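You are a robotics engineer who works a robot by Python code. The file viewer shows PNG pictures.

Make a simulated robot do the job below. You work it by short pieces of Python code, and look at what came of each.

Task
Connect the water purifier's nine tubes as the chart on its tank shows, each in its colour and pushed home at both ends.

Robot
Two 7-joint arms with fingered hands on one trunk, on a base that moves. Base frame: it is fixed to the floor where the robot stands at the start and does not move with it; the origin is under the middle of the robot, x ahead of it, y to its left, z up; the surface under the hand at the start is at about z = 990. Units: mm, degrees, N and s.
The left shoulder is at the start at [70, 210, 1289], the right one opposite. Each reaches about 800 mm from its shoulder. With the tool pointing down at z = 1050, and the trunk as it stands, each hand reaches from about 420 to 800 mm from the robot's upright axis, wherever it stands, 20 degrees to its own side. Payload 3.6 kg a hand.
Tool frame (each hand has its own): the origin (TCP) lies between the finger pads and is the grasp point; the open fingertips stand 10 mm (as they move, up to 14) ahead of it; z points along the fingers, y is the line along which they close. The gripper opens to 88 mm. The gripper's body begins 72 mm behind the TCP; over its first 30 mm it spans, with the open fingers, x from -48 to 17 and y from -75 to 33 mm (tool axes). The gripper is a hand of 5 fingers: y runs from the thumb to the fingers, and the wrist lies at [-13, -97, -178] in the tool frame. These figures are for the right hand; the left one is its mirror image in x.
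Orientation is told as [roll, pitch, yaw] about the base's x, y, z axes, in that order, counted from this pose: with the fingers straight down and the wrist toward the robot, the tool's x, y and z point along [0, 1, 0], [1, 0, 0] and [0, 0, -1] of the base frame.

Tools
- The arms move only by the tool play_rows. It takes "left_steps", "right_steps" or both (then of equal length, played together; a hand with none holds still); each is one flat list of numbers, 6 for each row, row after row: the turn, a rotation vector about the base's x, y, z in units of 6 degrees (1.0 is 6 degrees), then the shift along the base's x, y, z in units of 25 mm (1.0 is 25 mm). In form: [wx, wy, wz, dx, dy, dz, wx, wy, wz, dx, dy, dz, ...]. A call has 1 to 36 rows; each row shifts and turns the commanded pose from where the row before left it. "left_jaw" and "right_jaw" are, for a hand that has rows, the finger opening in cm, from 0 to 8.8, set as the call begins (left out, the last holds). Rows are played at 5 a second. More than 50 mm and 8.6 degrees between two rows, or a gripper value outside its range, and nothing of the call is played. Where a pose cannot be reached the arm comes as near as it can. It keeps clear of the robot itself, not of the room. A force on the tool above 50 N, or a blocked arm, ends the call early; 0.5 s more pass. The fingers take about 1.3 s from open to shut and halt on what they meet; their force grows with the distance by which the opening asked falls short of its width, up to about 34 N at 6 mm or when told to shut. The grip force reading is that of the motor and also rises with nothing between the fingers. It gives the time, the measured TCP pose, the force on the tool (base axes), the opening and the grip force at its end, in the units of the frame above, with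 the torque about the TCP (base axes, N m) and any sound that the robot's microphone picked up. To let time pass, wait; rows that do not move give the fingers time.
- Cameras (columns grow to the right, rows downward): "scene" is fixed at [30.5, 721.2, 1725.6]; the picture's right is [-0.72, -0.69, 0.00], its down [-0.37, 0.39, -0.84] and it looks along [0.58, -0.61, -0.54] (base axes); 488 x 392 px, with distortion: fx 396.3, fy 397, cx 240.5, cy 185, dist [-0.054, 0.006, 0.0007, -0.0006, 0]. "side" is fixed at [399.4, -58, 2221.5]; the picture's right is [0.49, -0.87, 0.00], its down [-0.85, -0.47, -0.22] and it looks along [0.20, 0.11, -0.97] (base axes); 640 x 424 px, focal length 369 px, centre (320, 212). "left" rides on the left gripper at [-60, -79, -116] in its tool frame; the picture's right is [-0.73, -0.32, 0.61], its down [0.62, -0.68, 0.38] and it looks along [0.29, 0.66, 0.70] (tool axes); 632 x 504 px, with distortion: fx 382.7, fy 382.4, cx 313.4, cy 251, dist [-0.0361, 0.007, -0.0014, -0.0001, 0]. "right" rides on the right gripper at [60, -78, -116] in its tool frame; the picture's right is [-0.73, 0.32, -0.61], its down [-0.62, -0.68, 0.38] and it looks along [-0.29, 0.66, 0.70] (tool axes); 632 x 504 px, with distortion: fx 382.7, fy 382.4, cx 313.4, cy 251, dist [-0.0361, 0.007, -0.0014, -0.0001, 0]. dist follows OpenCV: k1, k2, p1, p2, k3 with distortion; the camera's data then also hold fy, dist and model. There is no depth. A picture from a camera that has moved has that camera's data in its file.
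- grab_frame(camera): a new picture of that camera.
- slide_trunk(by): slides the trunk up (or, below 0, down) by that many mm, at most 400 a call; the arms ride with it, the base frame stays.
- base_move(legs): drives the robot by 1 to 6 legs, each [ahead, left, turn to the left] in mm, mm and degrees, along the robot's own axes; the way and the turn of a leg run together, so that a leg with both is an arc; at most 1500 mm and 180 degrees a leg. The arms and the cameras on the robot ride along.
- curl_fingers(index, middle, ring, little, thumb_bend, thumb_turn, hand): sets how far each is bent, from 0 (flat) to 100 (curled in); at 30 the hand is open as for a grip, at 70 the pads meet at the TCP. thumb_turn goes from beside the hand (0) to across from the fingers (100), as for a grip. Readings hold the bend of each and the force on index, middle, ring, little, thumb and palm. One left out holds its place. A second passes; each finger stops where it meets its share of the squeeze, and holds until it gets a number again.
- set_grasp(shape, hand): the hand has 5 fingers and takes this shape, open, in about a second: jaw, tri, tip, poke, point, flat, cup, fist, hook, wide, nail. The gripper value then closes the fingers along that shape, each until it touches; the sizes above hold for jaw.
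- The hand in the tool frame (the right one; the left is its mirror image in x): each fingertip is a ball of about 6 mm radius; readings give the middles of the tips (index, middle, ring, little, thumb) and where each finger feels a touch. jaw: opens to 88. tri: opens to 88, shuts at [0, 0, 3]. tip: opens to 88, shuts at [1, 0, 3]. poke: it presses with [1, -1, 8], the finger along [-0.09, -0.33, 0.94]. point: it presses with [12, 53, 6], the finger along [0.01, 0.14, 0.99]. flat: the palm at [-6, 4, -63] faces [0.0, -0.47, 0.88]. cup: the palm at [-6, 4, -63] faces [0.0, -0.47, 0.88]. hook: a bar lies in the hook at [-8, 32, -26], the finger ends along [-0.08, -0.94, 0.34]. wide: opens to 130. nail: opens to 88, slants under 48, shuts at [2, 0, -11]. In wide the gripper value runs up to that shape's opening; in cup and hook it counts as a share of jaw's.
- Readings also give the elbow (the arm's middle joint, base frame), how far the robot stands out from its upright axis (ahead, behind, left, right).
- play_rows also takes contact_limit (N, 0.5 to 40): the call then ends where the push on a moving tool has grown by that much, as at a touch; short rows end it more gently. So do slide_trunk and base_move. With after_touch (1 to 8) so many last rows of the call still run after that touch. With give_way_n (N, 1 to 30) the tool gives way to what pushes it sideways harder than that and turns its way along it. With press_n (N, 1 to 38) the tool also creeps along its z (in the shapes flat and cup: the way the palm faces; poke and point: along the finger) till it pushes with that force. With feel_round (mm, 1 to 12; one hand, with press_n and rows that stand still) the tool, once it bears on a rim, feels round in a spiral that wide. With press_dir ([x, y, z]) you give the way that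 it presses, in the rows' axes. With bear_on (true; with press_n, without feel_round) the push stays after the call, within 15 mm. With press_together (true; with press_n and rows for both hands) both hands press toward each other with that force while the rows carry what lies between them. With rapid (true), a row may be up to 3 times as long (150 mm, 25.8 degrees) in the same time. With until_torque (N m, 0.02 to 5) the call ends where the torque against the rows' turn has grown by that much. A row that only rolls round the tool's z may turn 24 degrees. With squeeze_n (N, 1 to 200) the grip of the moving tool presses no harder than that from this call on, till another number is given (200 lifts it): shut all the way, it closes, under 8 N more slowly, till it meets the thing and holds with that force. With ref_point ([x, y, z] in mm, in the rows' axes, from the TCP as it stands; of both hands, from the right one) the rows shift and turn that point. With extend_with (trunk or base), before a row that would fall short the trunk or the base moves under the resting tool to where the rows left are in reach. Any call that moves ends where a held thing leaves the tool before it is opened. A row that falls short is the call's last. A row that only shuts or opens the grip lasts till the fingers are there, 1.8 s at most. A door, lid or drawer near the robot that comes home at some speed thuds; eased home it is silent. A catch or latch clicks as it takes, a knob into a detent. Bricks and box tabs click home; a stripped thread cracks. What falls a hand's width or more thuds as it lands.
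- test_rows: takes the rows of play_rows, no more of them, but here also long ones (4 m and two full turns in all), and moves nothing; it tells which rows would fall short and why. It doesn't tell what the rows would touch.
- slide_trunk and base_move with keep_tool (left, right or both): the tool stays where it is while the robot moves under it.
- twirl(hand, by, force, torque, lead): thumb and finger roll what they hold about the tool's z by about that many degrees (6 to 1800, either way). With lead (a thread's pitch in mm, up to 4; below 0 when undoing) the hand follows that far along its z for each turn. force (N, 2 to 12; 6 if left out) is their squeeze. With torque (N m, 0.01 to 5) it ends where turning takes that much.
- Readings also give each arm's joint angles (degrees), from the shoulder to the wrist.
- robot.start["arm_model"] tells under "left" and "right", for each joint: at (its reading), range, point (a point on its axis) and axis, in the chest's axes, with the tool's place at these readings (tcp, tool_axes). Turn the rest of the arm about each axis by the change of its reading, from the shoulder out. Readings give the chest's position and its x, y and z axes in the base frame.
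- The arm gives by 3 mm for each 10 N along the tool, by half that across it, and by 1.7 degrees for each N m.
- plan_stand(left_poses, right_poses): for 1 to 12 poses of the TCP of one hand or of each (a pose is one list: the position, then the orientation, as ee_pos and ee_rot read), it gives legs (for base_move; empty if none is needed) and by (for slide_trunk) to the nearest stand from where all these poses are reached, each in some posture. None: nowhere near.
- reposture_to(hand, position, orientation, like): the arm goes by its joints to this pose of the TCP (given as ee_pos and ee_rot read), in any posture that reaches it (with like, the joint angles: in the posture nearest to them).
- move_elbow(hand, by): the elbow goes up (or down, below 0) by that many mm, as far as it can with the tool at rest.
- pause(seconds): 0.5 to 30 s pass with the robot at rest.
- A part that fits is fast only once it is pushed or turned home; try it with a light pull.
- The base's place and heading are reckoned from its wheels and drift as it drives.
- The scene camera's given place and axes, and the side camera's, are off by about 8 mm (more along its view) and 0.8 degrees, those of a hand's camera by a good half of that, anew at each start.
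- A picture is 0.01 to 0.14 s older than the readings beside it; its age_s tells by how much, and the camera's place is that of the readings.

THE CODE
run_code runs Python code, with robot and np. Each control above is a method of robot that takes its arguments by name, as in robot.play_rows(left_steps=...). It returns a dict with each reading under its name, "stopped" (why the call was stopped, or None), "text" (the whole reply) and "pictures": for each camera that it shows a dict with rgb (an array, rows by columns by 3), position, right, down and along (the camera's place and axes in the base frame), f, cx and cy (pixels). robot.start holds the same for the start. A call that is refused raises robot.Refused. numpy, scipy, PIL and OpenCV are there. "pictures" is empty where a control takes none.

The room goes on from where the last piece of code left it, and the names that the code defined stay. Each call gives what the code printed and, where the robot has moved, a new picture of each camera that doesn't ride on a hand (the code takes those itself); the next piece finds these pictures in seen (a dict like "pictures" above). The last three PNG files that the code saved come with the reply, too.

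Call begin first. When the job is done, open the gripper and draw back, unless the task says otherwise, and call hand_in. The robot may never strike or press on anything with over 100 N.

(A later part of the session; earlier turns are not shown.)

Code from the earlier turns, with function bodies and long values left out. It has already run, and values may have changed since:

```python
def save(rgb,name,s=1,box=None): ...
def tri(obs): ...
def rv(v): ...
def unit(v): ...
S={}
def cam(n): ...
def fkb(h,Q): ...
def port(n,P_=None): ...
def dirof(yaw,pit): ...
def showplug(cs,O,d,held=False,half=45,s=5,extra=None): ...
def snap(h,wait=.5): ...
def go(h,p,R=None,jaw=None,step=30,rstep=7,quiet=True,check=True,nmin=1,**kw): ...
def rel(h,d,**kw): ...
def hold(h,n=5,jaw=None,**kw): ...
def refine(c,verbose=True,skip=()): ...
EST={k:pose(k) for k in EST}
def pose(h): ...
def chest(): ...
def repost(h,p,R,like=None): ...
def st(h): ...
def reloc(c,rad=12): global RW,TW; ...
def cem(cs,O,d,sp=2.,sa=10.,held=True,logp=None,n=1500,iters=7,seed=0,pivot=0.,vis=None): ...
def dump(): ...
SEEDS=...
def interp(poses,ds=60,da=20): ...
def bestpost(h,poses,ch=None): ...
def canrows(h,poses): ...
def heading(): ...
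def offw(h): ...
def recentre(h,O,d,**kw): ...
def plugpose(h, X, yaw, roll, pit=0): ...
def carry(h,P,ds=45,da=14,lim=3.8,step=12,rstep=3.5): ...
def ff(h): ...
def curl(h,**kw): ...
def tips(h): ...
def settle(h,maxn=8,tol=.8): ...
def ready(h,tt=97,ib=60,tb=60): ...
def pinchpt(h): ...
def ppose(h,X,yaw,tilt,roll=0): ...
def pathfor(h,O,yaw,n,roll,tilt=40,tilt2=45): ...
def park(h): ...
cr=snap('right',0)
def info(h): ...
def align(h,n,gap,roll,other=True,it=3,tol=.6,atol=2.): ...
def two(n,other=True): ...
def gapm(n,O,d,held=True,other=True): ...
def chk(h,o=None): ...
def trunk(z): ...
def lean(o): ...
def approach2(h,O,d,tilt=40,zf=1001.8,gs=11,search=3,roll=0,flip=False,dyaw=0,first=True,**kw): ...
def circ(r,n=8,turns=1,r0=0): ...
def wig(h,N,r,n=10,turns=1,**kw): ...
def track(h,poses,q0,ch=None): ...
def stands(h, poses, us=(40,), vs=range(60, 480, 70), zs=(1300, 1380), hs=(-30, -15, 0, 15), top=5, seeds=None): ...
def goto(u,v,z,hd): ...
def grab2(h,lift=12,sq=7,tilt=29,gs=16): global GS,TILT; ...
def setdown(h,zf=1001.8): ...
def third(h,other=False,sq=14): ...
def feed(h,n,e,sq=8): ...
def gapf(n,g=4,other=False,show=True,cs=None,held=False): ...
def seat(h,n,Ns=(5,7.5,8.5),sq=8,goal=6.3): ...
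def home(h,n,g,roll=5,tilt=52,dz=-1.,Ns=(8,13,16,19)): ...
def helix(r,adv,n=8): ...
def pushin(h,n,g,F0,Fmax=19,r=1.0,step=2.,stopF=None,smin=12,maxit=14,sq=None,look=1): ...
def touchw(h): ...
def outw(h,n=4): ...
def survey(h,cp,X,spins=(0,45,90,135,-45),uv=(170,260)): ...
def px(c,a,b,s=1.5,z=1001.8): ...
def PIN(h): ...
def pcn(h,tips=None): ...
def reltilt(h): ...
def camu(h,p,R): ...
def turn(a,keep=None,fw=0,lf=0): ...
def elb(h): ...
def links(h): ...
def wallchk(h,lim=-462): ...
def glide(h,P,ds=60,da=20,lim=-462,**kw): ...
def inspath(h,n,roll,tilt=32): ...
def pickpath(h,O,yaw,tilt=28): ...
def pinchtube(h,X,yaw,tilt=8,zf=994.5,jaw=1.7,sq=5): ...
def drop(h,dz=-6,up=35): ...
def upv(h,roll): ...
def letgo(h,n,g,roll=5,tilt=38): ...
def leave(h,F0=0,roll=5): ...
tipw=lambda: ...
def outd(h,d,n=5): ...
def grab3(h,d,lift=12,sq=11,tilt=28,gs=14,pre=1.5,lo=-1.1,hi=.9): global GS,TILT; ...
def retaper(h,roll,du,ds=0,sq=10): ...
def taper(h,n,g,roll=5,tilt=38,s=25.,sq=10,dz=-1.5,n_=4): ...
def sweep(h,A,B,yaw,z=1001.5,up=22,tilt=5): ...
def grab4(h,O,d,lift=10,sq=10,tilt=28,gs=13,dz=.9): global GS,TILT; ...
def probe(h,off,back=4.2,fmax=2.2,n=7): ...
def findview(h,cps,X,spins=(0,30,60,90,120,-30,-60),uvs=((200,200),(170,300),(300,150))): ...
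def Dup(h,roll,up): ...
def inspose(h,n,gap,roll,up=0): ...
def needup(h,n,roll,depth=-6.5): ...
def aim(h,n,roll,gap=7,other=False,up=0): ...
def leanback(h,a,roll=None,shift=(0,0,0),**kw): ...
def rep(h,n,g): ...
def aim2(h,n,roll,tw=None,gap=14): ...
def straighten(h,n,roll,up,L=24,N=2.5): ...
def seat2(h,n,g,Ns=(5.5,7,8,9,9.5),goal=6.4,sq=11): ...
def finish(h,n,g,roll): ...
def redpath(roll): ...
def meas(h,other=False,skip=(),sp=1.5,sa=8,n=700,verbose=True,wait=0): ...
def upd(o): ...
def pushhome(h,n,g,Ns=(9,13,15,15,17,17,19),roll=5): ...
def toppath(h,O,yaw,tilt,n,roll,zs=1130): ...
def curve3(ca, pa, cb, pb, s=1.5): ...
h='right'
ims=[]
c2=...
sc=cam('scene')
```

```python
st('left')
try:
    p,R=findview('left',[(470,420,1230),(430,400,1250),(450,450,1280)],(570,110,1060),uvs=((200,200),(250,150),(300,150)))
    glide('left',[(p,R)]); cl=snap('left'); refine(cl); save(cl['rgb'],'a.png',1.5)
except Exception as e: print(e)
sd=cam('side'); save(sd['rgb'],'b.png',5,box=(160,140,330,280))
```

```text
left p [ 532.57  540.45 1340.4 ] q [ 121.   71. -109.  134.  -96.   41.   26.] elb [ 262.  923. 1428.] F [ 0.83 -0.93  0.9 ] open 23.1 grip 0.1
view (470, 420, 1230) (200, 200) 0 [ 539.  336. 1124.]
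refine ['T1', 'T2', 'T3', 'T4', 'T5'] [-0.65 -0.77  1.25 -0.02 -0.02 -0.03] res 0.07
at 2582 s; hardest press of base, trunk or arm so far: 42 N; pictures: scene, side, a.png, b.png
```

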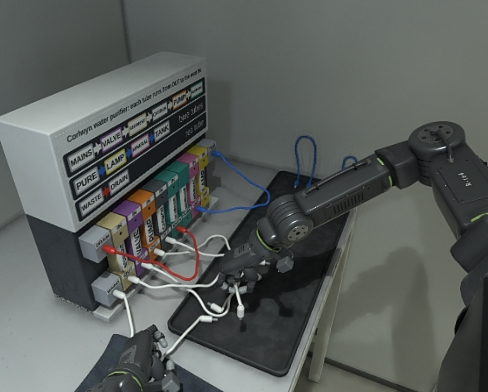

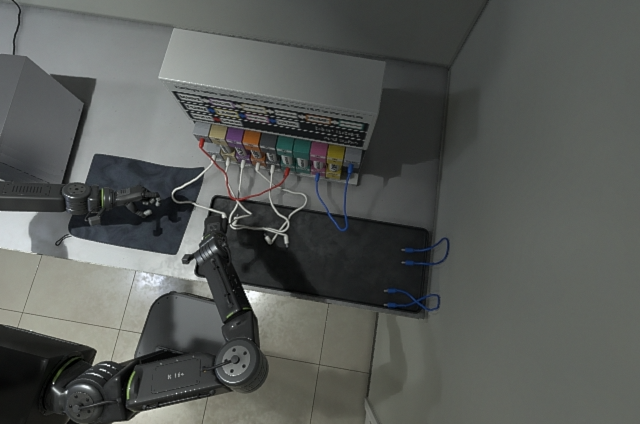

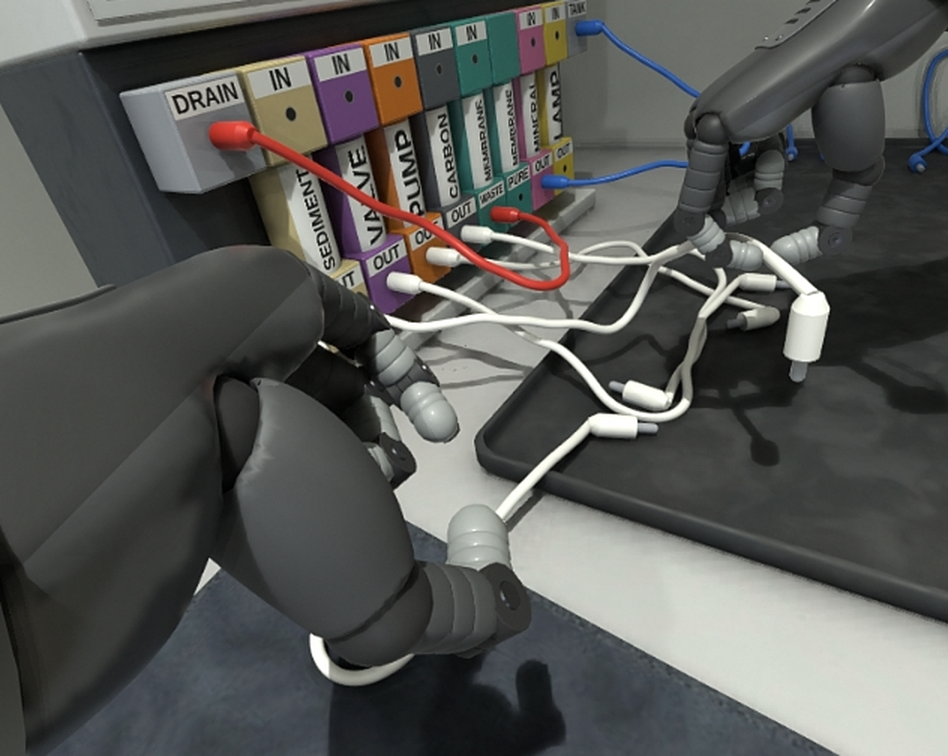

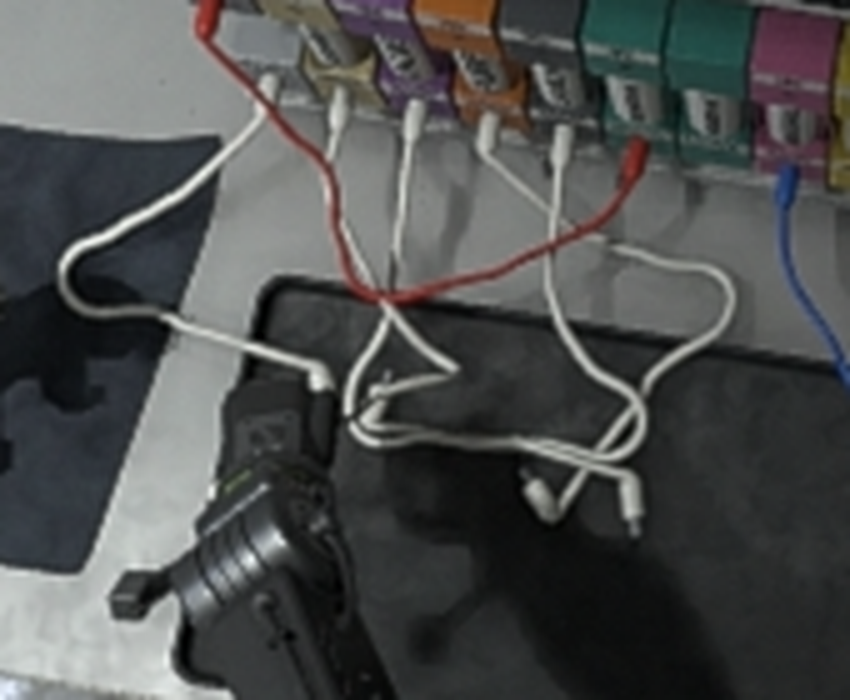

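```python
def airR(h,az,tilt=28,d=(0,0,-1.)):
    d=unit(d); zz=-dirof(az,0); zz=unit(zz-d*(zz@d)); s=1 if h=='right' else -1; t=np.radians(tilt)
    z=-zz*np.cos(t)+d*np.sin(t); x=s*(d*np.cos(t)+zz*np.sin(t)); return np.array([x,np.cross(z,x),z]).T
def airpose(h,X,az,tilt=28,d=(0,0,-1.)):
    R=airR(h,az,tilt,d); return np.array(X,float)-R@PIN(h),R
print(robot.start['arm_model']['left'].keys() if hasattr(robot.start['arm_model']['left'],'keys') else '')
print(np.round(SEEDS))
try: print([j['range'] for j in robot.start['arm_model']['left']['joints']])
except Exception as e: print(robot.start['arm_model']['left'])
import time; t0=time.time()
for hh,X in (('left',(490,190,1120)),('right',(490,150,1120))):
    print(hh)
    for az in range(-180,180,30):
        w,Q,E=bestpost(hh,[airpose(hh,np.array(X)-40*dirof(az,0),az),airpose(hh,X,az)]); print('  az',az,round(w),np.round(Q[-1]))
for roll in (0,30,45,60,75,90):
    w,Q,E=bestpost('left',inspath('left','T4',roll,27)); print('left T4 roll',roll,round(w),np.round(Q[-1]))
print(time.time()-t0)
```

```text
dict_keys(['at', 'range', 'point', 'axis', 'slides', 'tcp', 'tool_axes'])
[[  90   40 -100   80 -100   40  -20]
 [  90   40 -100   80  -60   40 -100]
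 [  60   40  -70   90  -30   40  -60]
 [  90   40 -110   80 -130   50   30]
 [  40   50  -50  100   60  -40   50]
 [  80   45 -100   80  100  -40  -30]
 [  90   40 -110   80  -30   45  120]
 [  60   30  -60   80  130  -50   30]
 [  30   20  -20  100  -30  -60   90]
 [  80   40 -100   80   30  -50 -120]]
{'at': [-8.61, 141.48, 43.98, 92.53, 123.51, -76.31, 36.0], 'range': [[-66.0, 170.0], [-23.0, 147.0], [-147.0, 147.0], [2.0, 144.0], [-164.0, 164.0], [-81.0, 81.0], [-172.0, 172.0]], 'point': [[67.7, 142.3, 0.3], [67.7, 210.3, 0.3], [78.4, 267.6, 71.5], [125.8, 385.5, 247.0], [201.9, 349.8, 296.6], [354.4, 236.9, 353.4], [387.6, 236.9, 309.5]], 'axis': [[0.0, -1.0, 0.0], [0.989, 0.0, -0.148], [-0.1158, -0.6228, -0.7738], [0.6203, 0.563, -0.546], [-0.7698, 0.5702, -0.2866], [-0.4675, -0.8096, -0.3549], [-0.6043, -0.0003, 0.7967]], 'slides': [False, False, False, False, False, False, False], 'tcp': [451.9, 224.3, 175.9], 'tool_axes': [[-0.001, 1.0, -0.0004], [1.0, 0.001, 0.0032], [0.0032, -0.0004, -1.0]]}
left
  az -180 -341 [ 104.  -22. -139.   65.  163.  -80.  133.]
  az -150 -290 [  84.   -9. -102.   63.  144.  -80. -171.]
  az -120 -132 [  75.   -9.  -94.   48.  144.  -80. -171.]
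  az -90 10 [  76.  -12. -104.   37.  -17.   71.    6.]
  az -60 28 [  58.    5.  -77.   77.  106.  -36. -126.]
  az -30 29 [ 59.   6. -87.  93.  20. -30. -30.]
  az 0 16 [ 40.  -7. -75.  91. -14. -60. -17.]
  az 30 -39 [ 36. -22. -73.  75. -36. -80.  -1.]
  az 60 -186 [ 22. -22. -62.  76. -59. -80.   5.]
  az 90 -318 [ 105.  -22. -125.   67.   85.  -80.   63.]
  az 120 -371 [ 111.  -22. -134.   66.  115.  -80.   80.]
  az 150 -382 [ 112.  -22. -142.   65.  148.  -80.  100.]
right
  az -180 -148 [  90.  -22.  126.   62. -163.  -80.   48.]
  az -150 -174 [ 27. -22.  19.  85. -96. -80.   5.]
  az -120 -53 [ 13. -22.  -1. 102. -85. -80. -12.]
  az -90 8 [  1. -11.  -9. 120. -59. -71. -31.]
  az -60 8 [ -7.  10.  -7. 132. -20. -62. -45.]
  az -30 5 [-10.  55. -12. 132.   9. -37. -29.]
  az 0 19 [  0.  77. -26. 119. -61.  12.  51.]
  az 30 33 [ 71.  77. -99.  98. -15.  46.   2.]
  az 60 -13 [  91.   58. -125.   75.   -9.   80.  -14.]
  az 90 -134 [ 102.   50. -139.   82.  163.  -80.  155.]
  az 120 -303 [ 114.    4.  146.   79. -163.  -80.  100.]
  az 150 -183 [ 104.  -22.  144.   82. -163.  -80.   70.]
left T4 roll 0 -493 [  92.  -15. -117.   32.   69.  -80.  171.]
left T4 roll 30 -443 [  86.  -22. -101.   10.   65.  -76.  162.]
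left T4 roll 45 -414 [  86.  -22. -109.    8.   86.  -68.  161.]
left T4 roll 60 -371 [  88.  -15. -119.   26.  100.  -53.  171.]
left T4 roll 75 -321 [  78.  -22. -108.    9.  100.  -43.  158.]
left T4 roll 90 -186 [ 105.  -22. -146.   55.   20.   -2.  -54.]
4.017077684402466
at 2582 s; hardest press of base, trunk or arm so far: 42 N; pictures: none, as the robot has not moved
```

```python
t0=time.time()
for n_ in ('T4','T2'):
  for roll in (30,50,70):
    print(n_,roll,stands('left',interp(inspath('left',n_,roll,27)),vs=range(-160,330,60),zs=(1380,),hs=(-75,-60,-45,-30,-15,0),top=9,seeds=SEEDS))
print(time.time()-t0)
```

```text
T4 30 [(27, 40, -160, 1380, -45), (27, 40, -160, 1380, -60), (25, 40, -100, 1380, -75), (24, 40, 140, 1380, -75), (23, 40, -100, 1380, -60), (22, 40, -40, 1380, -75), (21, 40, 80, 1380, -75), (21, 40, -40, 1380, -60), (20, 40, 20, 1380, -75)]
T4 50 [(29, 40, -160, 1380, -45), (26, 40, -100, 1380, 0), (25, 40, 200, 1380, -75), (25, 40, 80, 1380, -15), (25, 40, 20, 1380, -15), (25, 40, -40, 1380, 0), (25, 40, -100, 1380, -45), (25, 40, -160, 1380, 0), (24, 40, 140, 1380, -15)]
T4 70 [(38, 40, 140, 1380, -15), (38, 40, 80, 1380, -15), (38, 40, 20, 1380, -15), (38, 40, -40, 1380, -15), (36, 40, 320, 1380, -30), (36, 40, 260, 1380, -30), (36, 40, 200, 1380, -15), (36, 40, 200, 1380, -30), (36, 40, 140, 1380, -30)]
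T2 30 [(31, 40, -160, 1380, -45), (30, 40, -100, 1380, -45), (26, 40, -40, 1380, -60), (24, 40, 20, 1380, -75), (24, 40, -40, 1380, -45), (24, 40, -160, 1380, -30), (23, 40, 200, 1380, -75), (22, 40, 260, 1380, -75), (22, 40, 80, 1380, -60)]
T2 50 [(28, 40, -40, 1380, -45), (26, 40, 320, 1380, -75), (26, 40, 20, 1380, 0), (25, 40, 140, 1380, -15), (25, 40, 80, 1380, 0), (25, 40, 80, 1380, -15), (25, 40, -40, 1380, 0), (25, 40, -100, 1380, 0), (24, 40, 200, 1380, -15)]
T2 70 [(38, 40, 200, 1380, -15), (38, 40, 140, 1380, -15), (38, 40, 80, 1380, -15), (37, 40, 260, 1380, -15), (37, 40, 140, 1380, -30), (36, 40, 320, 1380, -30), (36, 40, 260, 1380, -30), (36, 40, 200, 1380, -30), (36, 40, 140, 1380, 0)]
6.917293071746826
at 2582 s; hardest press of base, trunk or arm so far: 42 N; pictures: none, as the robot has not moved
```

```python
def airpath(h,X,az,n,roll):
    X=np.array(X,float); Pn=port(n)
    return [airpose(h,X-50*dirof(az,0),az),airpose(h,X,az),ppose(h,[570,(X[1]+Pn[1])/2,1190],-1.4,27,roll)]+inspath(h,n,roll,27)
t0=time.time()
for az in (-45,-60,-75,-90):
  for roll in (55,70):
    print(az,roll,stands('left',interp(airpath('left',(490,150,1130),az,'T4',roll)),vs=range(140,400,60),zs=(1380,1450),hs=(-60,-45,-30,-15),top=5,seeds=SEEDS))
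for yaw in (110,90,70):
    print('right',yaw,stands('right',[ppose('right',(495,115,1160),yaw,10)],vs=range(140,400,60),zs=(1380,),hs=(-45,-30,-15),top=15,seeds=[S['right_joints']] if 'right_joints' in S else None))
print(time.time()-t0,[k for k in S if 'right' in k])
```

```text
-45 55 [(24, 40, 200, 1450, -15), (24, 40, 140, 1450, -15), (18, 40, 320, 1450, -30), (18, 40, 140, 1450, -30), (15, 40, 260, 1450, -30)]
-45 70 [(24, 40, 200, 1450, -15), (24, 40, 140, 1450, -15), (21, 40, 320, 1450, -30), (18, 40, 260, 1450, -30), (17, 40, 260, 1450, -15)]
-60 55 [(28, 40, 140, 1450, -15), (26, 40, 200, 1450, -15), (25, 40, 200, 1380, -15), (25, 40, 140, 1380, -15), (24, 40, 320, 1450, -30)]
-60 70 [(34, 40, 200, 1450, -15), (29, 40, 320, 1450, -30), (29, 40, 140, 1450, -15), (26, 40, 260, 1450, -30), (26, 40, 200, 1380, -15)]
-75 55 [(27, 40, 140, 1450, -15), (26, 40, 320, 1450, -30), (26, 40, 200, 1450, -15), (25, 40, 200, 1380, -15), (25, 40, 140, 1380, -15)]
-75 70 [(33, 40, 320, 1450, -30), (32, 40, 200, 1380, -15), (31, 40, 200, 1450, -15), (30, 40, 320, 1380, -30), (29, 40, 380, 1450, -45)]
-90 55 [(26, 40, 320, 1450, -30), (25, 40, 260, 1450, -30), (23, 40, 380, 1450, -45), (23, 40, 320, 1380, -30), (22, 40, 260, 1380, -30)]
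-90 70 [(29, 40, 380, 1450, -45), (28, 40, 320, 1380, -30), (27, 40, 380, 1380, -45), (27, 40, 320, 1450, -30), (25, 40, 320, 1450, -45)]
right 110 [(39, 40, 380, 1380, -30), (39, 40, 320, 1380, -30), (38, 40, 260, 1380, -30), (34, 40, 380, 1380, -15), (34, 40, 140, 1380, -15), (33, 40, 200, 1380, -30), (32, 40, 380, 1380, -45), (31, 40, 320, 1380, -15), (31, 40, 200, 1380, -15), (29, 40, 260, 1380, -15), (28, 40, 320, 1380, -45), (24, 40, 140, 1380, -30), (22, 40, 260, 1380, -45), (14, 40, 200, 1380, -45), (6, 40, 140, 1380, -45)]
right 90 [(38, 40, 380, 1380, -30), (37, 40, 320, 1380, -30), (34, 40, 260, 1380, -30), (33, 40, 380, 1380, -45), (28, 40, 320, 1380, -45), (28, 40, 200, 1380, -30), (27, 40, 380, 1380, -15), (27, 40, 200, 1380, -15), (27, 40, 140, 1380, -15), (25, 40, 320, 1380, -15), (25, 40, 260, 1380, -15), (21, 40, 260, 1380, -45), (19, 40, 140, 1380, -30), (13, 40, 200, 1380, -45), (4, 40, 140, 1380, -45)]
right 70 [(30, 40, 380, 1380, -30), (30, 40, 380, 1380, -45), (28, 40, 320, 1380, -30), (26, 40, 260, 1380, -30), (24, 40, 320, 1380, -45), (23, 40, 380, 1380, -15), (21, 40, 320, 1380, -15), (20, 40, 260, 1380, -15), (20, 40, 200, 1380, -15), (19, 40, 200, 1380, -30), (19, 40, 140, 1380, -15), (16, 40, 260, 1380, -45), (11, 40, 140, 1380, -30), (7, 40, 200, 1380, -45), (-7, 40, 140, 1380, -45)]
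18.590023279190063 ['right_ee_pos', 'right_ee_rot', 'right_wrist_force', 'right_moment', 'right_opening', 'right_grasp_force', 'right_shape', 'right_bend', 'right_finger forces', 'right_fingertips', 'right_joint angles', 'right_elbow', "right joints allow a turn about the tool's z of", 'right_mean force', 'stopped in row 12 (right hand)', 'stopped in row 4 (right hand)', 'stopped in row 5 (right hand)', 'stopped in row 7 (right hand)', 'stopped in row 6 (right hand)', 'stopped in row 10 (right hand)', 'stopped in row 1 (right hand)', 'stopped in row 2 (right hand)', 'stopped in row 3 (right hand)', 'stopped in row 8 (right hand)', 'right hand out of reach, approached as far as the arm can']
at 2582 s; hardest press of base, trunk or arm so far: 42 N; pictures: none, as the robot has not moved
```

```python
pl,Rl=EST['left']; glide('left',[(np.array([500,380,1230.]),Rl)]); st('left')
p,R=ppose('right',(497,140,1140),105,5); go('right',p,R,step=8,rstep=3)
cp,cR=chest(); h0=heading()
dl=rv([0,0,-h0])@np.array([40-cp[0],320-cp[1],0])
o=upd(robot.base_move(legs=[[float(dl[0]),float(dl[1]),0]],keep_tool='both')); print(o['stopped'],o['text'][:300])
o=upd(robot.base_move(legs=[[0,0,float(-30-h0)]],keep_tool='both')); print(o['stopped'])
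for k in EST: EST[k]=pose(k); st(k)
print(chest()[0],heading())
cl=snap('left'); reloc(cl); save(cl['rgb'],'a.png',1.5)
```

```text
left p [ 503.05  380.26 1229.5 ] q [ 114.   36. -127.  116. -144.    3.  -76.] elb [ 382.  796. 1469.] F [-0.43  0.58  0.  ] open 23.1 grip 0.0
None time: 2590.8
left_ee_pos: [343.7, 516.4, 1228.7]
left_ee_rot: [-35.6, -14.3, -21.3]
left_wrist_force: [0.4, -0.4, -0.2]
left_moment: [0.04, 0.0, -0.02]
left_opening: 23.1
left_grasp_force: 0.1
left_shape: nail
left_bend: [70.0, 93.0, 95.0, 96.0, 50.0, 100.0]
left_finger forces: [0.1, 0.0, 0.0, 0.0, 
None
left p [ 503.4   380.35 1228.8 ] q [ 129.   52. -147.  118. -163.  -15.  -65.] elb [ 315.  742. 1487.] F [-0.31  0.32 -0.2 ] open 23.1 grip 0.2
right p [ 496.83  141.9  1129.1 ] q [ 100.   55. -116.  125.   50.  -48.   69.] elb [ 262. -144. 1400.] F [ 0.42  0.28 -0.1 ] open 0.3 grip 5.1
[  38.88  322.19 1380.6 ] -5.036179046397604
reloc 5 [ 3.06 -3.98  0.12 -0.   -0.   -0.03] res 0.04 chest [  41.83  318.31 1380.6 ]
at 2593 s; hardest press of base, trunk or arm so far: 42 N; pictures: scene, side, a.png
```

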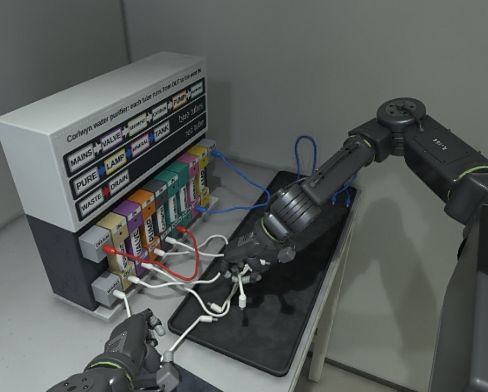

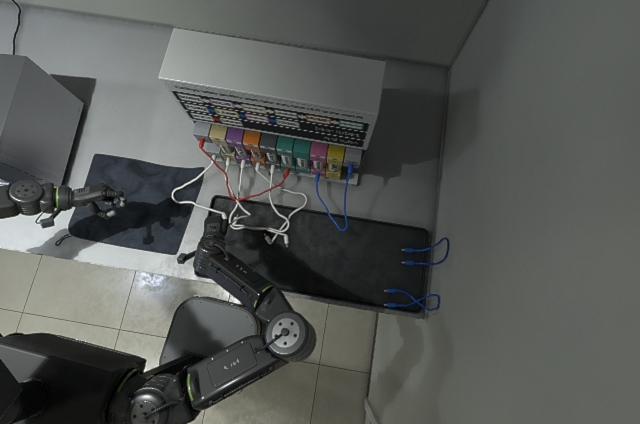

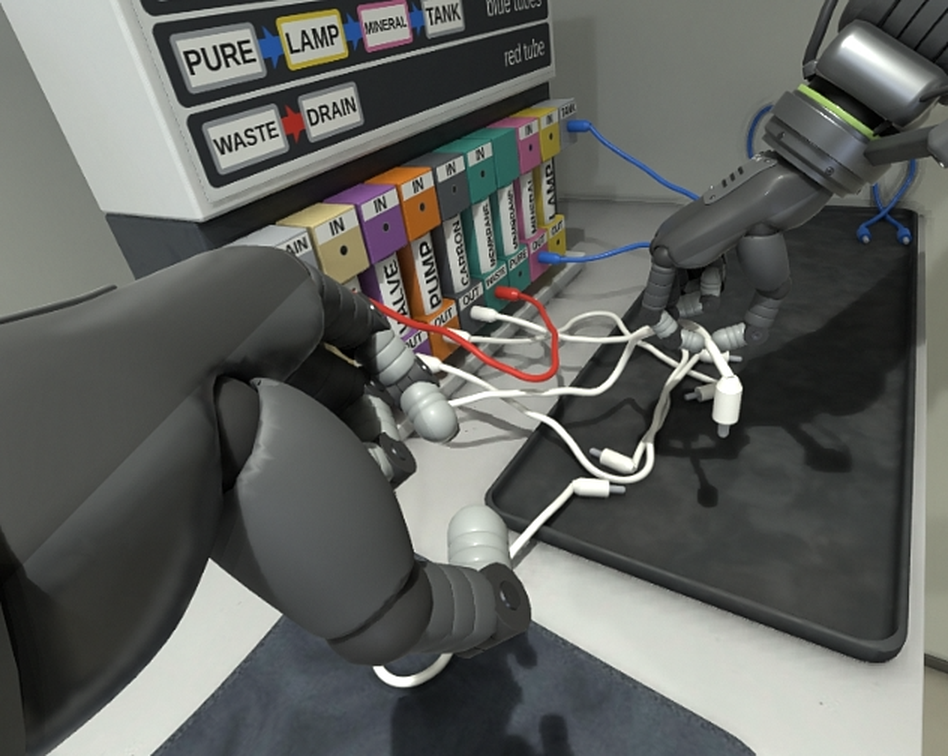

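```python
ch=(np.array([42,318,1380.]),rv([0,0,-30]))
w,Qs,Es=bestpost('left',[airpose('left',(450,340,1200),-75)]+airpath('left',(487,178,1100),-75,'T4',70),ch); print(w); print(np.round(Qs)); print(np.round(Es[[0,-1]]))
p,R=airpose('left',(450,340,1200),-75)
# the same pose relative to the chest, before the turn
dh=heading()+30; cp=chest()[0]; Rz=rv([0,0,dh]); p1=cp+Rz@(p-cp); R1=Rz@R; print(p1)
w1,Q1,E1=track('left',[(p1,R1)],Qs[0]); print(w1,np.round(Q1),np.round(E1))
```

```text
16.238575466547857
[[ -34.   71.   25.  128.  -45.   61.   33.]
 [  -3.   80.  -16.  124.  -40.   48.   24.]
 [  10.   68.  -29.  119.  -53.   50.   32.]
 [  19.   59.  -38.  112.  -60.   50.   33.]
 [  29.   52.  -46.  106.  -64.   49.   38.]
 [  42.   52.  -55.  108.  -77.   51.   41.]
 [  55.   50.  -65.  110.  -90.   54.   43.]
 [  66.   48.  -75.  111. -102.   57.   43.]
 [  77.   44.  -85.  111. -114.   60.   43.]
 [  87.   40.  -95.  111. -125.   62.   42.]
 [  90.   35.  -99.   99. -119.   56.   36.]
 [  91.   30. -101.   86. -113.   51.   28.]
 [  90.   23. -101.   71. -105.   48.   18.]
 [  88.   18.  -98.   53.  -95.   47.    1.]
 [  91.   16. -105.   58. -108.   47.   25.]]
[[ 330.  734. 1292.]
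 [ 497.  367. 1379.]]
[ 409.03  502.18 1197.02]
[16.29] [[[-35.  72.  25. 128. -44.  60.  32.]]] [[[ 129.  819. 1298.]]]
at 2593 s; hardest press of base, trunk or arm so far: 42 N; pictures: none, as the robot has not moved
```

```python
glide('left',[(np.array([450,480,1260.]),EST['left'][1])])
repost('left',p1+[0,0,40],R1,like=Qs[0])
o=upd(robot.base_move(legs=[[0,0,float(-30-heading())]],keep_tool='right')); print(o['stopped'])
for k in EST: EST[k]=pose(k); st(k)
print(chest()[0],heading())
cl=snap('left'); reloc(cl); cr=snap('right',0); save(cl['rgb'],'a.png',1.5); save(cr['rgb'],'b.png',1.5)
```

```text
Traceback (most recent call last):
  File "code337", line 1, in <module>
    glide('left',[(np.array([450,480,1260.]),EST['left'][1])])
    ~~~~~^^^^^^^^^^^^^^^^^^^^^^^^^^^^^^^^^^^^^^^^^^^^^^^^^^^^^
  File "code187", line 11, in glide
    if not ok: raise RuntimeError(t[:200])
               ^^^^^^^^^^^^^^^^^^^^^^^^^^^
RuntimeError: left hand would fall short: row 1, 2, 3 (row 1: joint 3, 5 at its end (1 is at the shoulder); short by 41.0 mm and 0.0 degrees; another posture of the arm reaches the last pose; with extend_with the r
at 2593 s; hardest press of base, trunk or arm so far: 42 N; pictures: scene, side
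```

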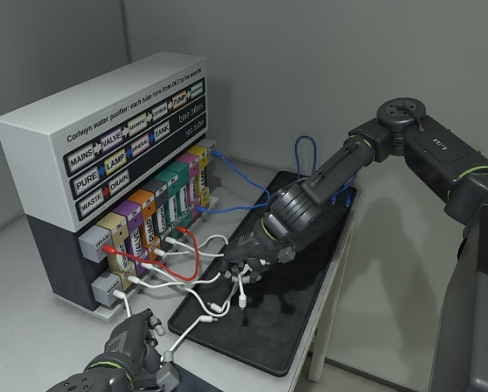

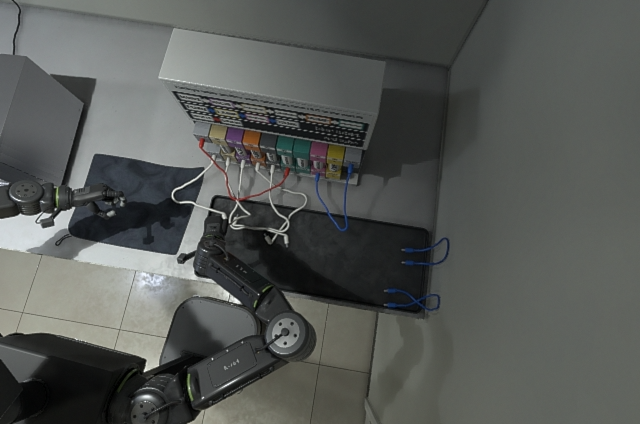

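```python
def jpath(h,p,R,like,show=True):
    q0=np.array(S[h+'_joint angles'],float); w,Q,E=track(h,[(p,R)],like); q1=Q[0,0]; cp,cR=chest()
    T=np.linspace(0,1,7)[:,None]; pp,RR,ps,_=fkb(h,q0+(q1-q0)*T)
    if show:
        print('margin',np.round(w),np.round(q1))
        for a,b in zip(pp@cR.T+cp,ps@cR.T+cp): print('  tcp',np.round(a),'wrist',np.round(b[5]),'elbow',np.round(b[3]))
    return q1
q1=jpath('left',p1+[0,0,60],R1,Qs[0])
```

```text
margin [14.] [-33.  73.  35. 130. -41.  64.  42.]
  tcp [ 503.  376. 1230.] wrist [ 482.  546. 1339.] elbow [ 319.  739. 1487.]
  tcp [ 508.  303. 1266.] wrist [ 470.  496. 1316.] elbow [ 341.  743. 1408.]
  tcp [ 533.  307. 1288.] wrist [ 459.  495. 1310.] elbow [ 326.  754. 1335.]
  tcp [ 551.  359. 1275.] wrist [ 451.  532. 1307.] elbow [ 282.  770. 1284.]
  tcp [ 535.  424. 1248.] wrist [ 435.  590. 1308.] elbow [ 225.  789. 1263.]
  tcp [ 483.  476. 1238.] wrist [ 410.  645. 1322.] elbow [ 171.  807. 1272.]
  tcp [ 409.  502. 1257.] wrist [ 386.  680. 1352.] elbow [ 134.  820. 1305.]
at 2593 s; hardest press of base, trunk or arm so far: 42 N; pictures: none, as the robot has not moved
```

```python
repost('left',p1+[0,0,60],R1,like=q1)
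o=upd(robot.base_move(legs=[[0,0,float(-30-heading())]],keep_tool='right')); print(o['stopped'])
for k in EST: EST[k]=pose(k); st(k)
print(chest()[0],heading())
cl=snap('left'); reloc(cl); cr=snap('right',0); save(cl['rgb'],'a.png',1.5); save(cr['rgb'],'b.png',1.5)
```

```text
left p [ 408.37  502.88 1258.  ] q [-32.  72.  35. 131. -42.  64.  44.] elb [ 131.  822. 1300.] F [ 0.16  0.15 -0.1 ] open 23.1 grip 0.0
None
left p [ 452.84  332.17 1256.5 ] q [-33.  72.  35. 131. -42.  64.  43.] elb [ 332.  737. 1300.] F [ 0.38  0.18 -0.9 ] open 23.1 grip 0.0
right p [ 500.48  142.39 1129.8 ] q [  96.   18. -111.  102.   64.  -41.   55.] elb [ 220. -108. 1406.] F [ 0.33  0.63 -1.4 ] open 0.3 grip 5.3
[  43.03  318.41 1381.7 ] -29.594083871424438
reloc: too few holes []
at 2603 s; hardest press of base, trunk or arm so far: 42 N; pictures: scene, side, a.png, b.png
```

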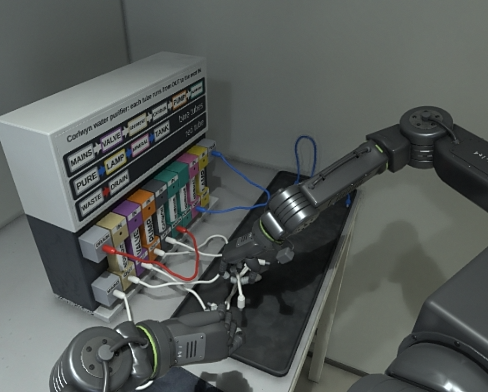

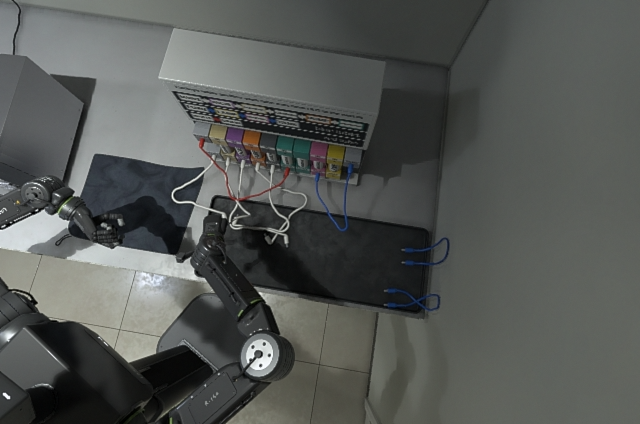

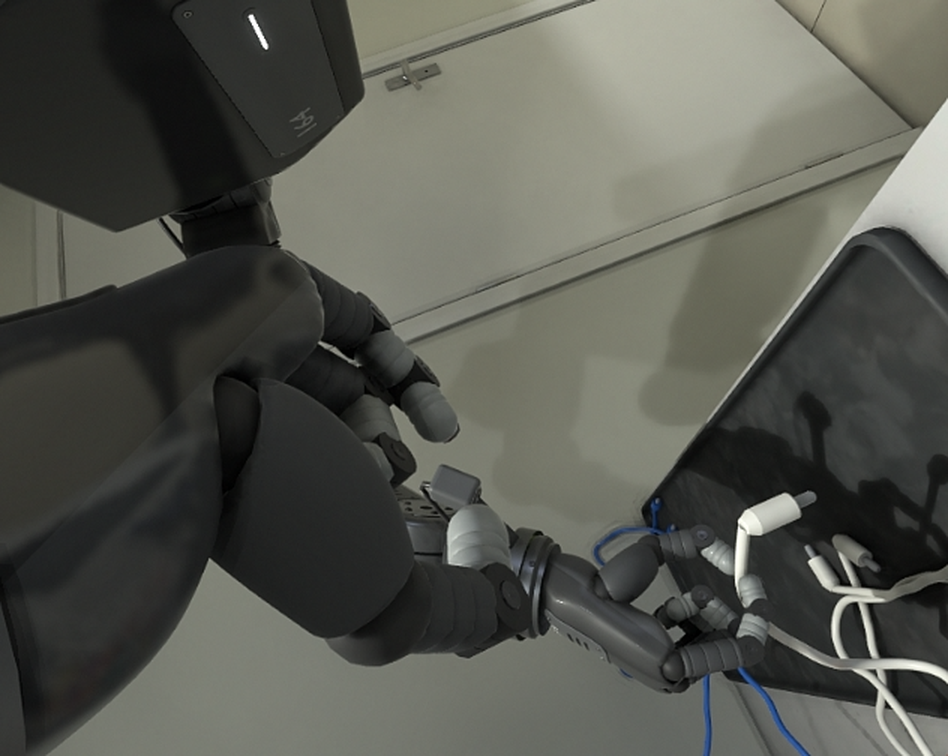

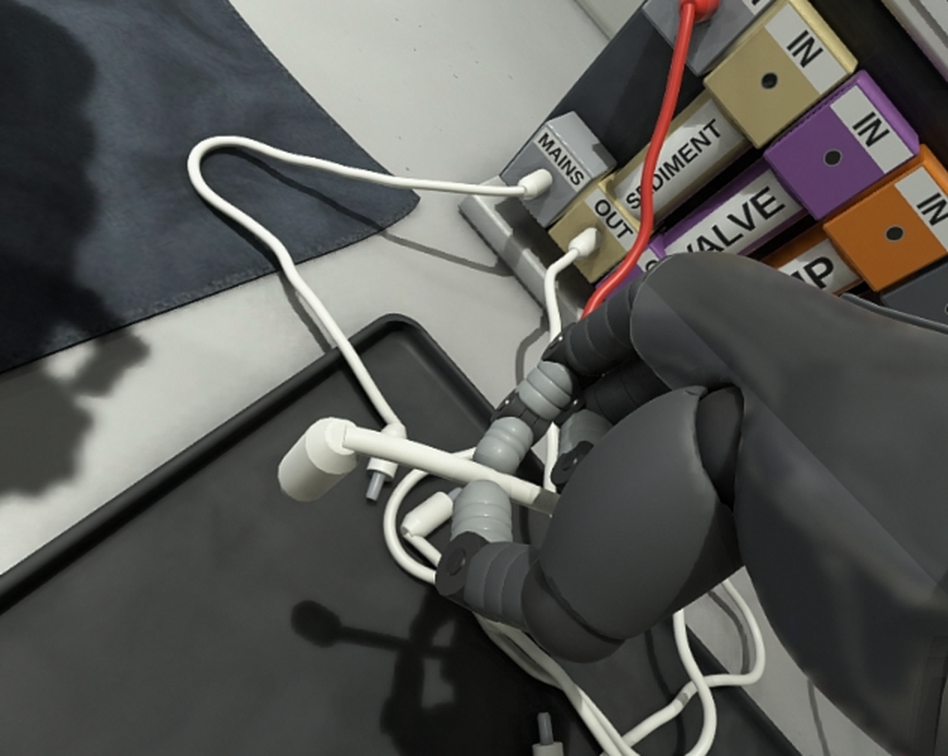

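```python
cr=snap('right'); reloc(cr); cl=snap('left',0)
T_,res=tri([(cl,np.array([743,527])/1.5),(cr,np.array([345,437])/1.5)]); print(T_,res, pinchpt('right'))
def airfit(cs,O,d=(0,0,-1.),sp=3,sa=4,n=1200,prior=None,sig=3.):
    O0=np.array(O if prior is None else prior,float)
    lp_=lambda O_,D:-.02*(np.degrees(np.arccos(np.clip(-D[:,2],-1,1)))/4)**2-.02*((O_-O0)**2).sum(1)/sig**2
    O,d,sb=cem(cs,O,np.array(d,float)+[1e-3,0,0],sp,sa,held=False,logp=lp_,n=n); print('  air plug',np.round(O,1),np.round(d,3),'score %.2f'%sb); return O,d,sb
O,d,sb=airfit([cl,cr],T_+[0,0,-31],sig=6)
h='left'; hold(h,3,jaw=2.4,squeeze_n=20)
az=-75; p,R=airpose(h,O-13*d,az)
P=[(p-90*dirof(az,0)+[0,0,30],R),(p-50*dirof(az,0)+[0,0,6],R)]
print(canrows(h,P+[(p,R)]))
save(showplug([cl,cr],O,d),'a.png')
```

```text
reloc 3 [-3.37  0.77 -0.16 -0.    0.    0.06] res 0.03 chest [  39.43  318.58 1381.7 ]
[ 477.19  174.84 1136.15] [array([ 0. , -0.8]), array([ 1.5, -0.8])] [ 497.44  144.12 1140.37]
  air plug [ 477.   176.2 1108.6] [-0.02  0.04 -1.  ] score 2.02
(True, 'every row is in reach')
at 2605 s; hardest press of base, trunk or arm so far: 42 N; pictures: scene, side, a.png
```

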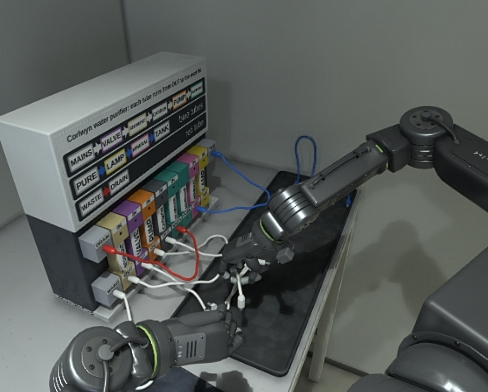

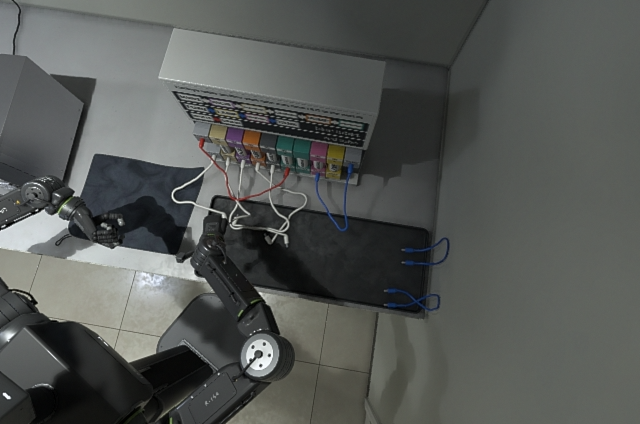

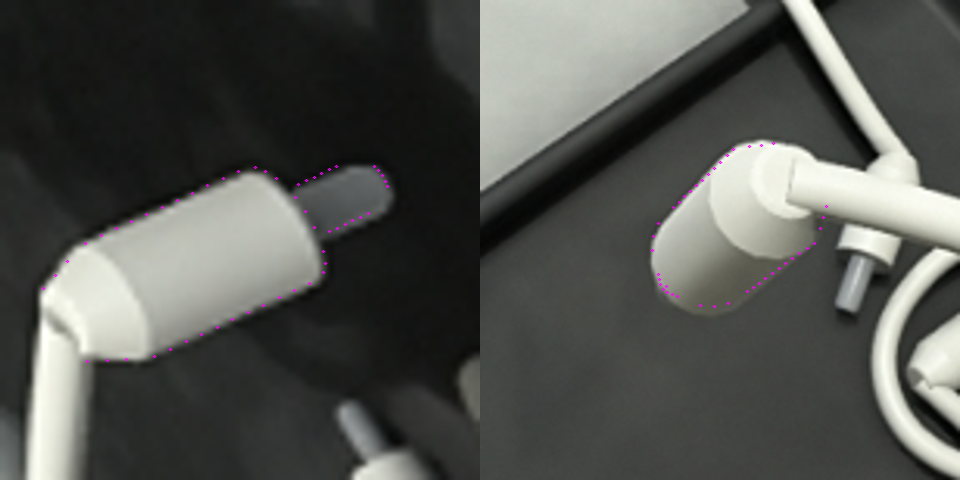

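```python
glide(h,P[:1]); go(h,*P[1],step=12,contact_limit=4)
cl=snap('left'); cr=snap('right',0); O,d,sb=airfit([cl,cr],O,d,sp=2,sig=4); a=[showplug([cl,cr],O,d)]
p,R=airpose(h,O-13*d,az); go(h,p-24*dirof(az,0)+[0,0,2],R,step=6,contact_limit=3)
cl=snap('left'); cr=snap('right',0); O,d,sb=airfit([cl,cr],O,d,sp=2,sig=4); a.append(showplug([cl,cr],O,d))
O1,d1,sb=airfit([cl],O,d,sp=1.5,sig=4)
save(np.vstack(a),'a.png',.7); save(np.hstack([cl['rgb'],cr['rgb']]),'b.png')
```

```text
air plug [ 476.   175.2 1109.9] [-0.06  0.01 -1.  ] score 1.42
  air plug [ 475.4  175.3 1109.2] [ 0. -0. -1.] score 1.53
  air plug [ 476.1  178.  1109.4] [ 0.03  0.07 -1.  ] score 1.42
at 2614 s; hardest press of base, trunk or arm so far: 42 N; pictures: scene, side, a.png, b.png
```

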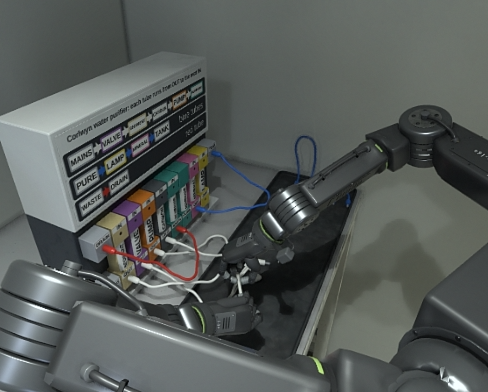

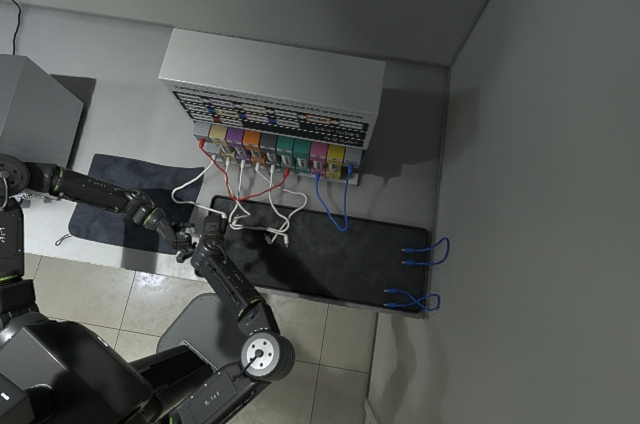

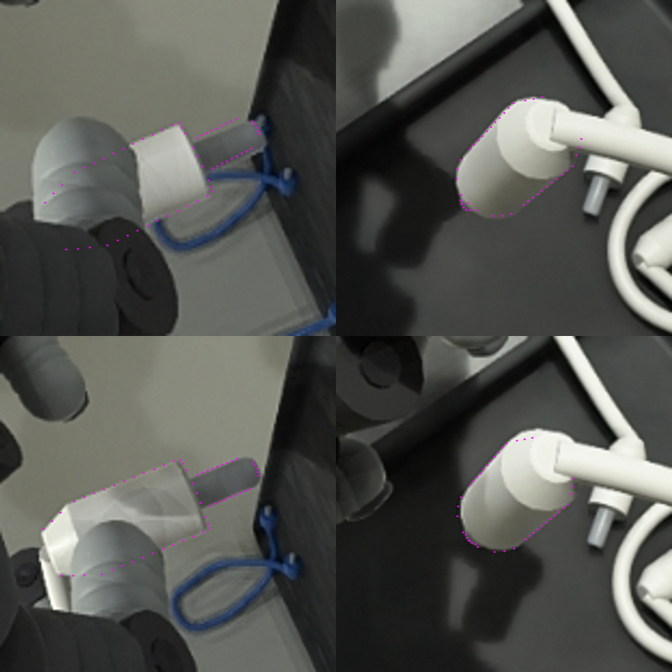

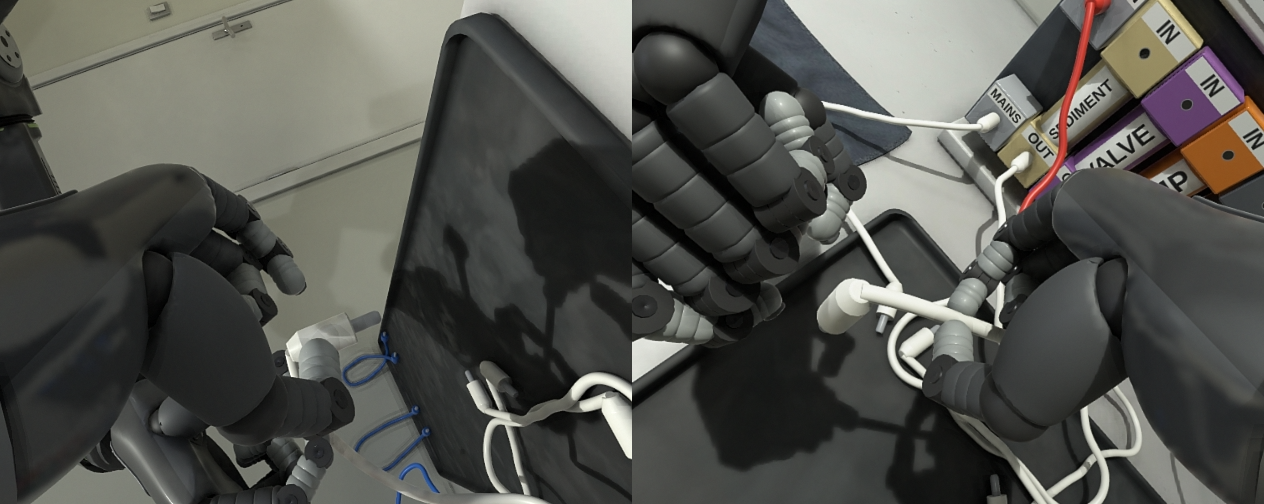

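```python
O=np.array([475.6,175.3,1109.3]); d=np.array([0,0,-1.])
p,R=airpose(h,O-13*d,az); go(h,p-8*dirof(az,0),R,step=4,contact_limit=2.5)
cl=snap('left'); cr=snap('right',0); O2,d2,sb=airfit([cl],O,d,sp=1,sig=1.2); a=[showplug([cl],O2,d2)]
O3=(O+O2)/2; O3[2]=O2[2]
p,R=airpose(h,O3-13*d,az); go(h,p,R,step=2,contact_limit=2.5)
cl=snap('left'); O2,d2,sb=airfit([cl],O3,d,sp=1,sig=1.2); a.append(showplug([cl],O2,d2))
Rt=EST[h][1]; print('plug grip point in tool',np.round(Rt.T@(O2-13*d2-EST[h][0]),1),'PIN',PIN(h)); info(h)
save(np.hstack(a),'a.png'); cr=snap('right',0); save(np.hstack([cl['rgb'],cr['rgb']]),'b.png')
```

```text
air plug [ 476.5  174.9 1109.4] [ 0.03  0.07 -1.  ] score 1.48
  air plug [ 475.7  176.3 1106.9] [-0.    0.09 -1.  ] score 1.36
plug grip point in tool [-3.  -0.9 -8. ] PIN [ -2.1  -0.3 -10.3]
   bend [70.0, 93.0] [50.0, 100.0] I [-2.0, 17.9, -10.3] M [7.4, -3.6, -39.1] T [-2.0, -19.1, -11.2] ff [0.0, 0.4, 0.1] touch [[9.1, 0.4, -20.6]]
at 2619 s; hardest press of base, trunk or arm so far: 42 N; pictures: scene, side, a.png, b.png
```

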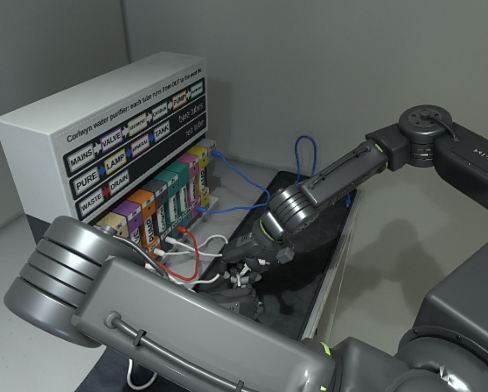

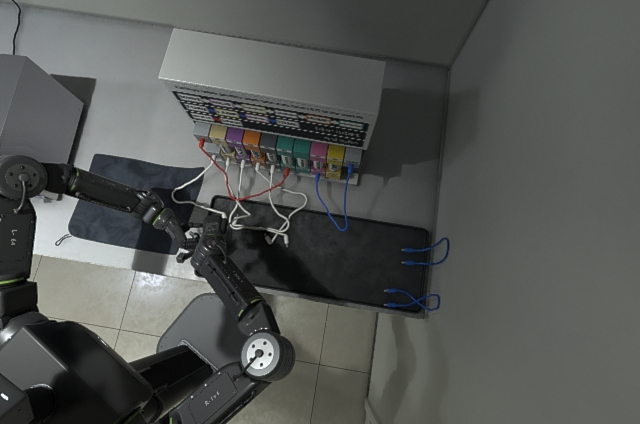

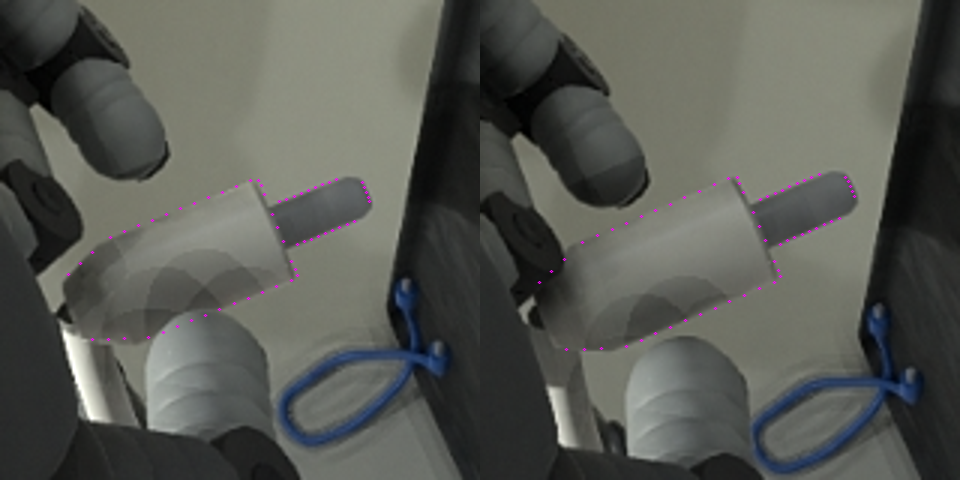

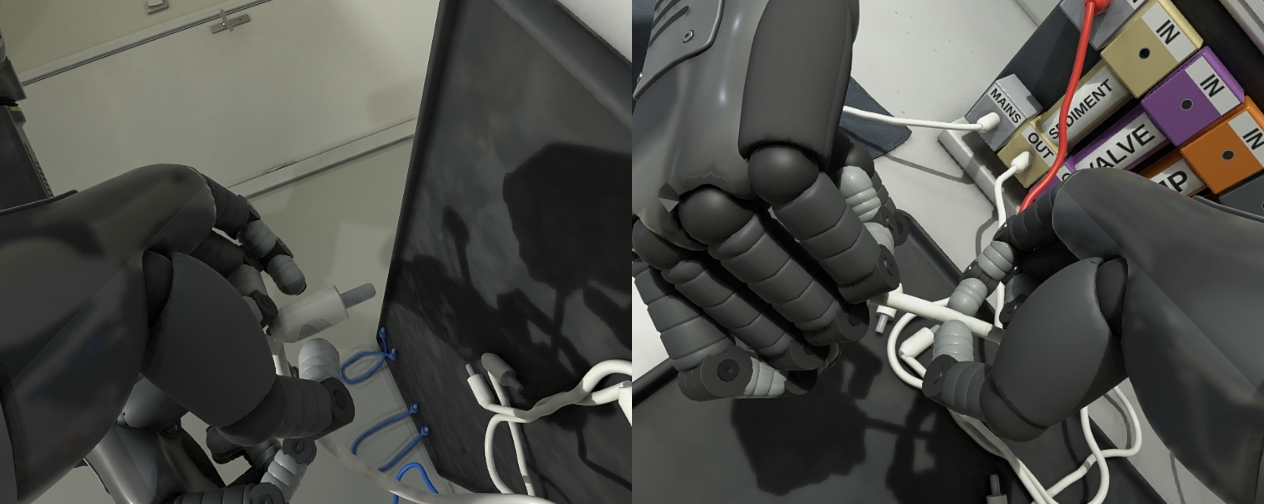

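```python
hold(h,5,jaw=1.9); info(h)
cl=snap('left'); O2,d2,sb=airfit([cl],O3,d,sp=1,sig=1.5); a=[showplug([cl],O2,d2)]
Rt=EST[h][1]; print('plug grip point in tool',np.round(Rt.T@(O2-13*d2-EST[h][0]),1),'PIN',PIN(h))
hold(h,8,jaw=0,squeeze_n=10); info(h); print(S[h+'_opening'], outw(h))
cl=snap('left'); O2,d2,sb=airfit([cl],O2,d2,sp=1,sig=3); a.append(showplug([cl],O2,d2)); Rt=EST[h][1]; print('plug grip point in tool',np.round(Rt.T@(O2-13*d2-EST[h][0]),1))
save(np.hstack(a),'a.png')
```

```text
bend [71.0, 93.0] [50.0, 100.0] I [-1.8, 15.7, -9.7] M [6.9, -3.6, -39.4] T [-2.0, -16.8, -11.7] ff [0.0, 0.3, 0.1] touch [[7.9, 0.1, -19.5]]
  air plug [ 475.7  176.  1107.3] [ 0.03  0.07 -1.  ] score 1.52
plug grip point in tool [-2.7 -0.3 -8.2] PIN [ -2.1  -0.3 -10.3]
   bend [74.0, 100.0] [50.0, 100.0] I [-4.4, 9.5, -10.1] M [7.2, -2.6, -48.6] T [-1.9, -11.6, -10.6] ff [9.5, 0.0, 9.1] touch [[-2.9, 4.0, -9.8], [-1.9, -8.2, -9.8]]
7.3 -0.42893536110685776
  air plug [ 477.8  176.7 1106.7] [ 0.09  0.07 -0.99] score 1.50
plug grip point in tool [-3.4 -1.9 -8.2]
at 2626 s; hardest press of base, trunk or arm so far: 42 N; pictures: scene, side, a.png
```

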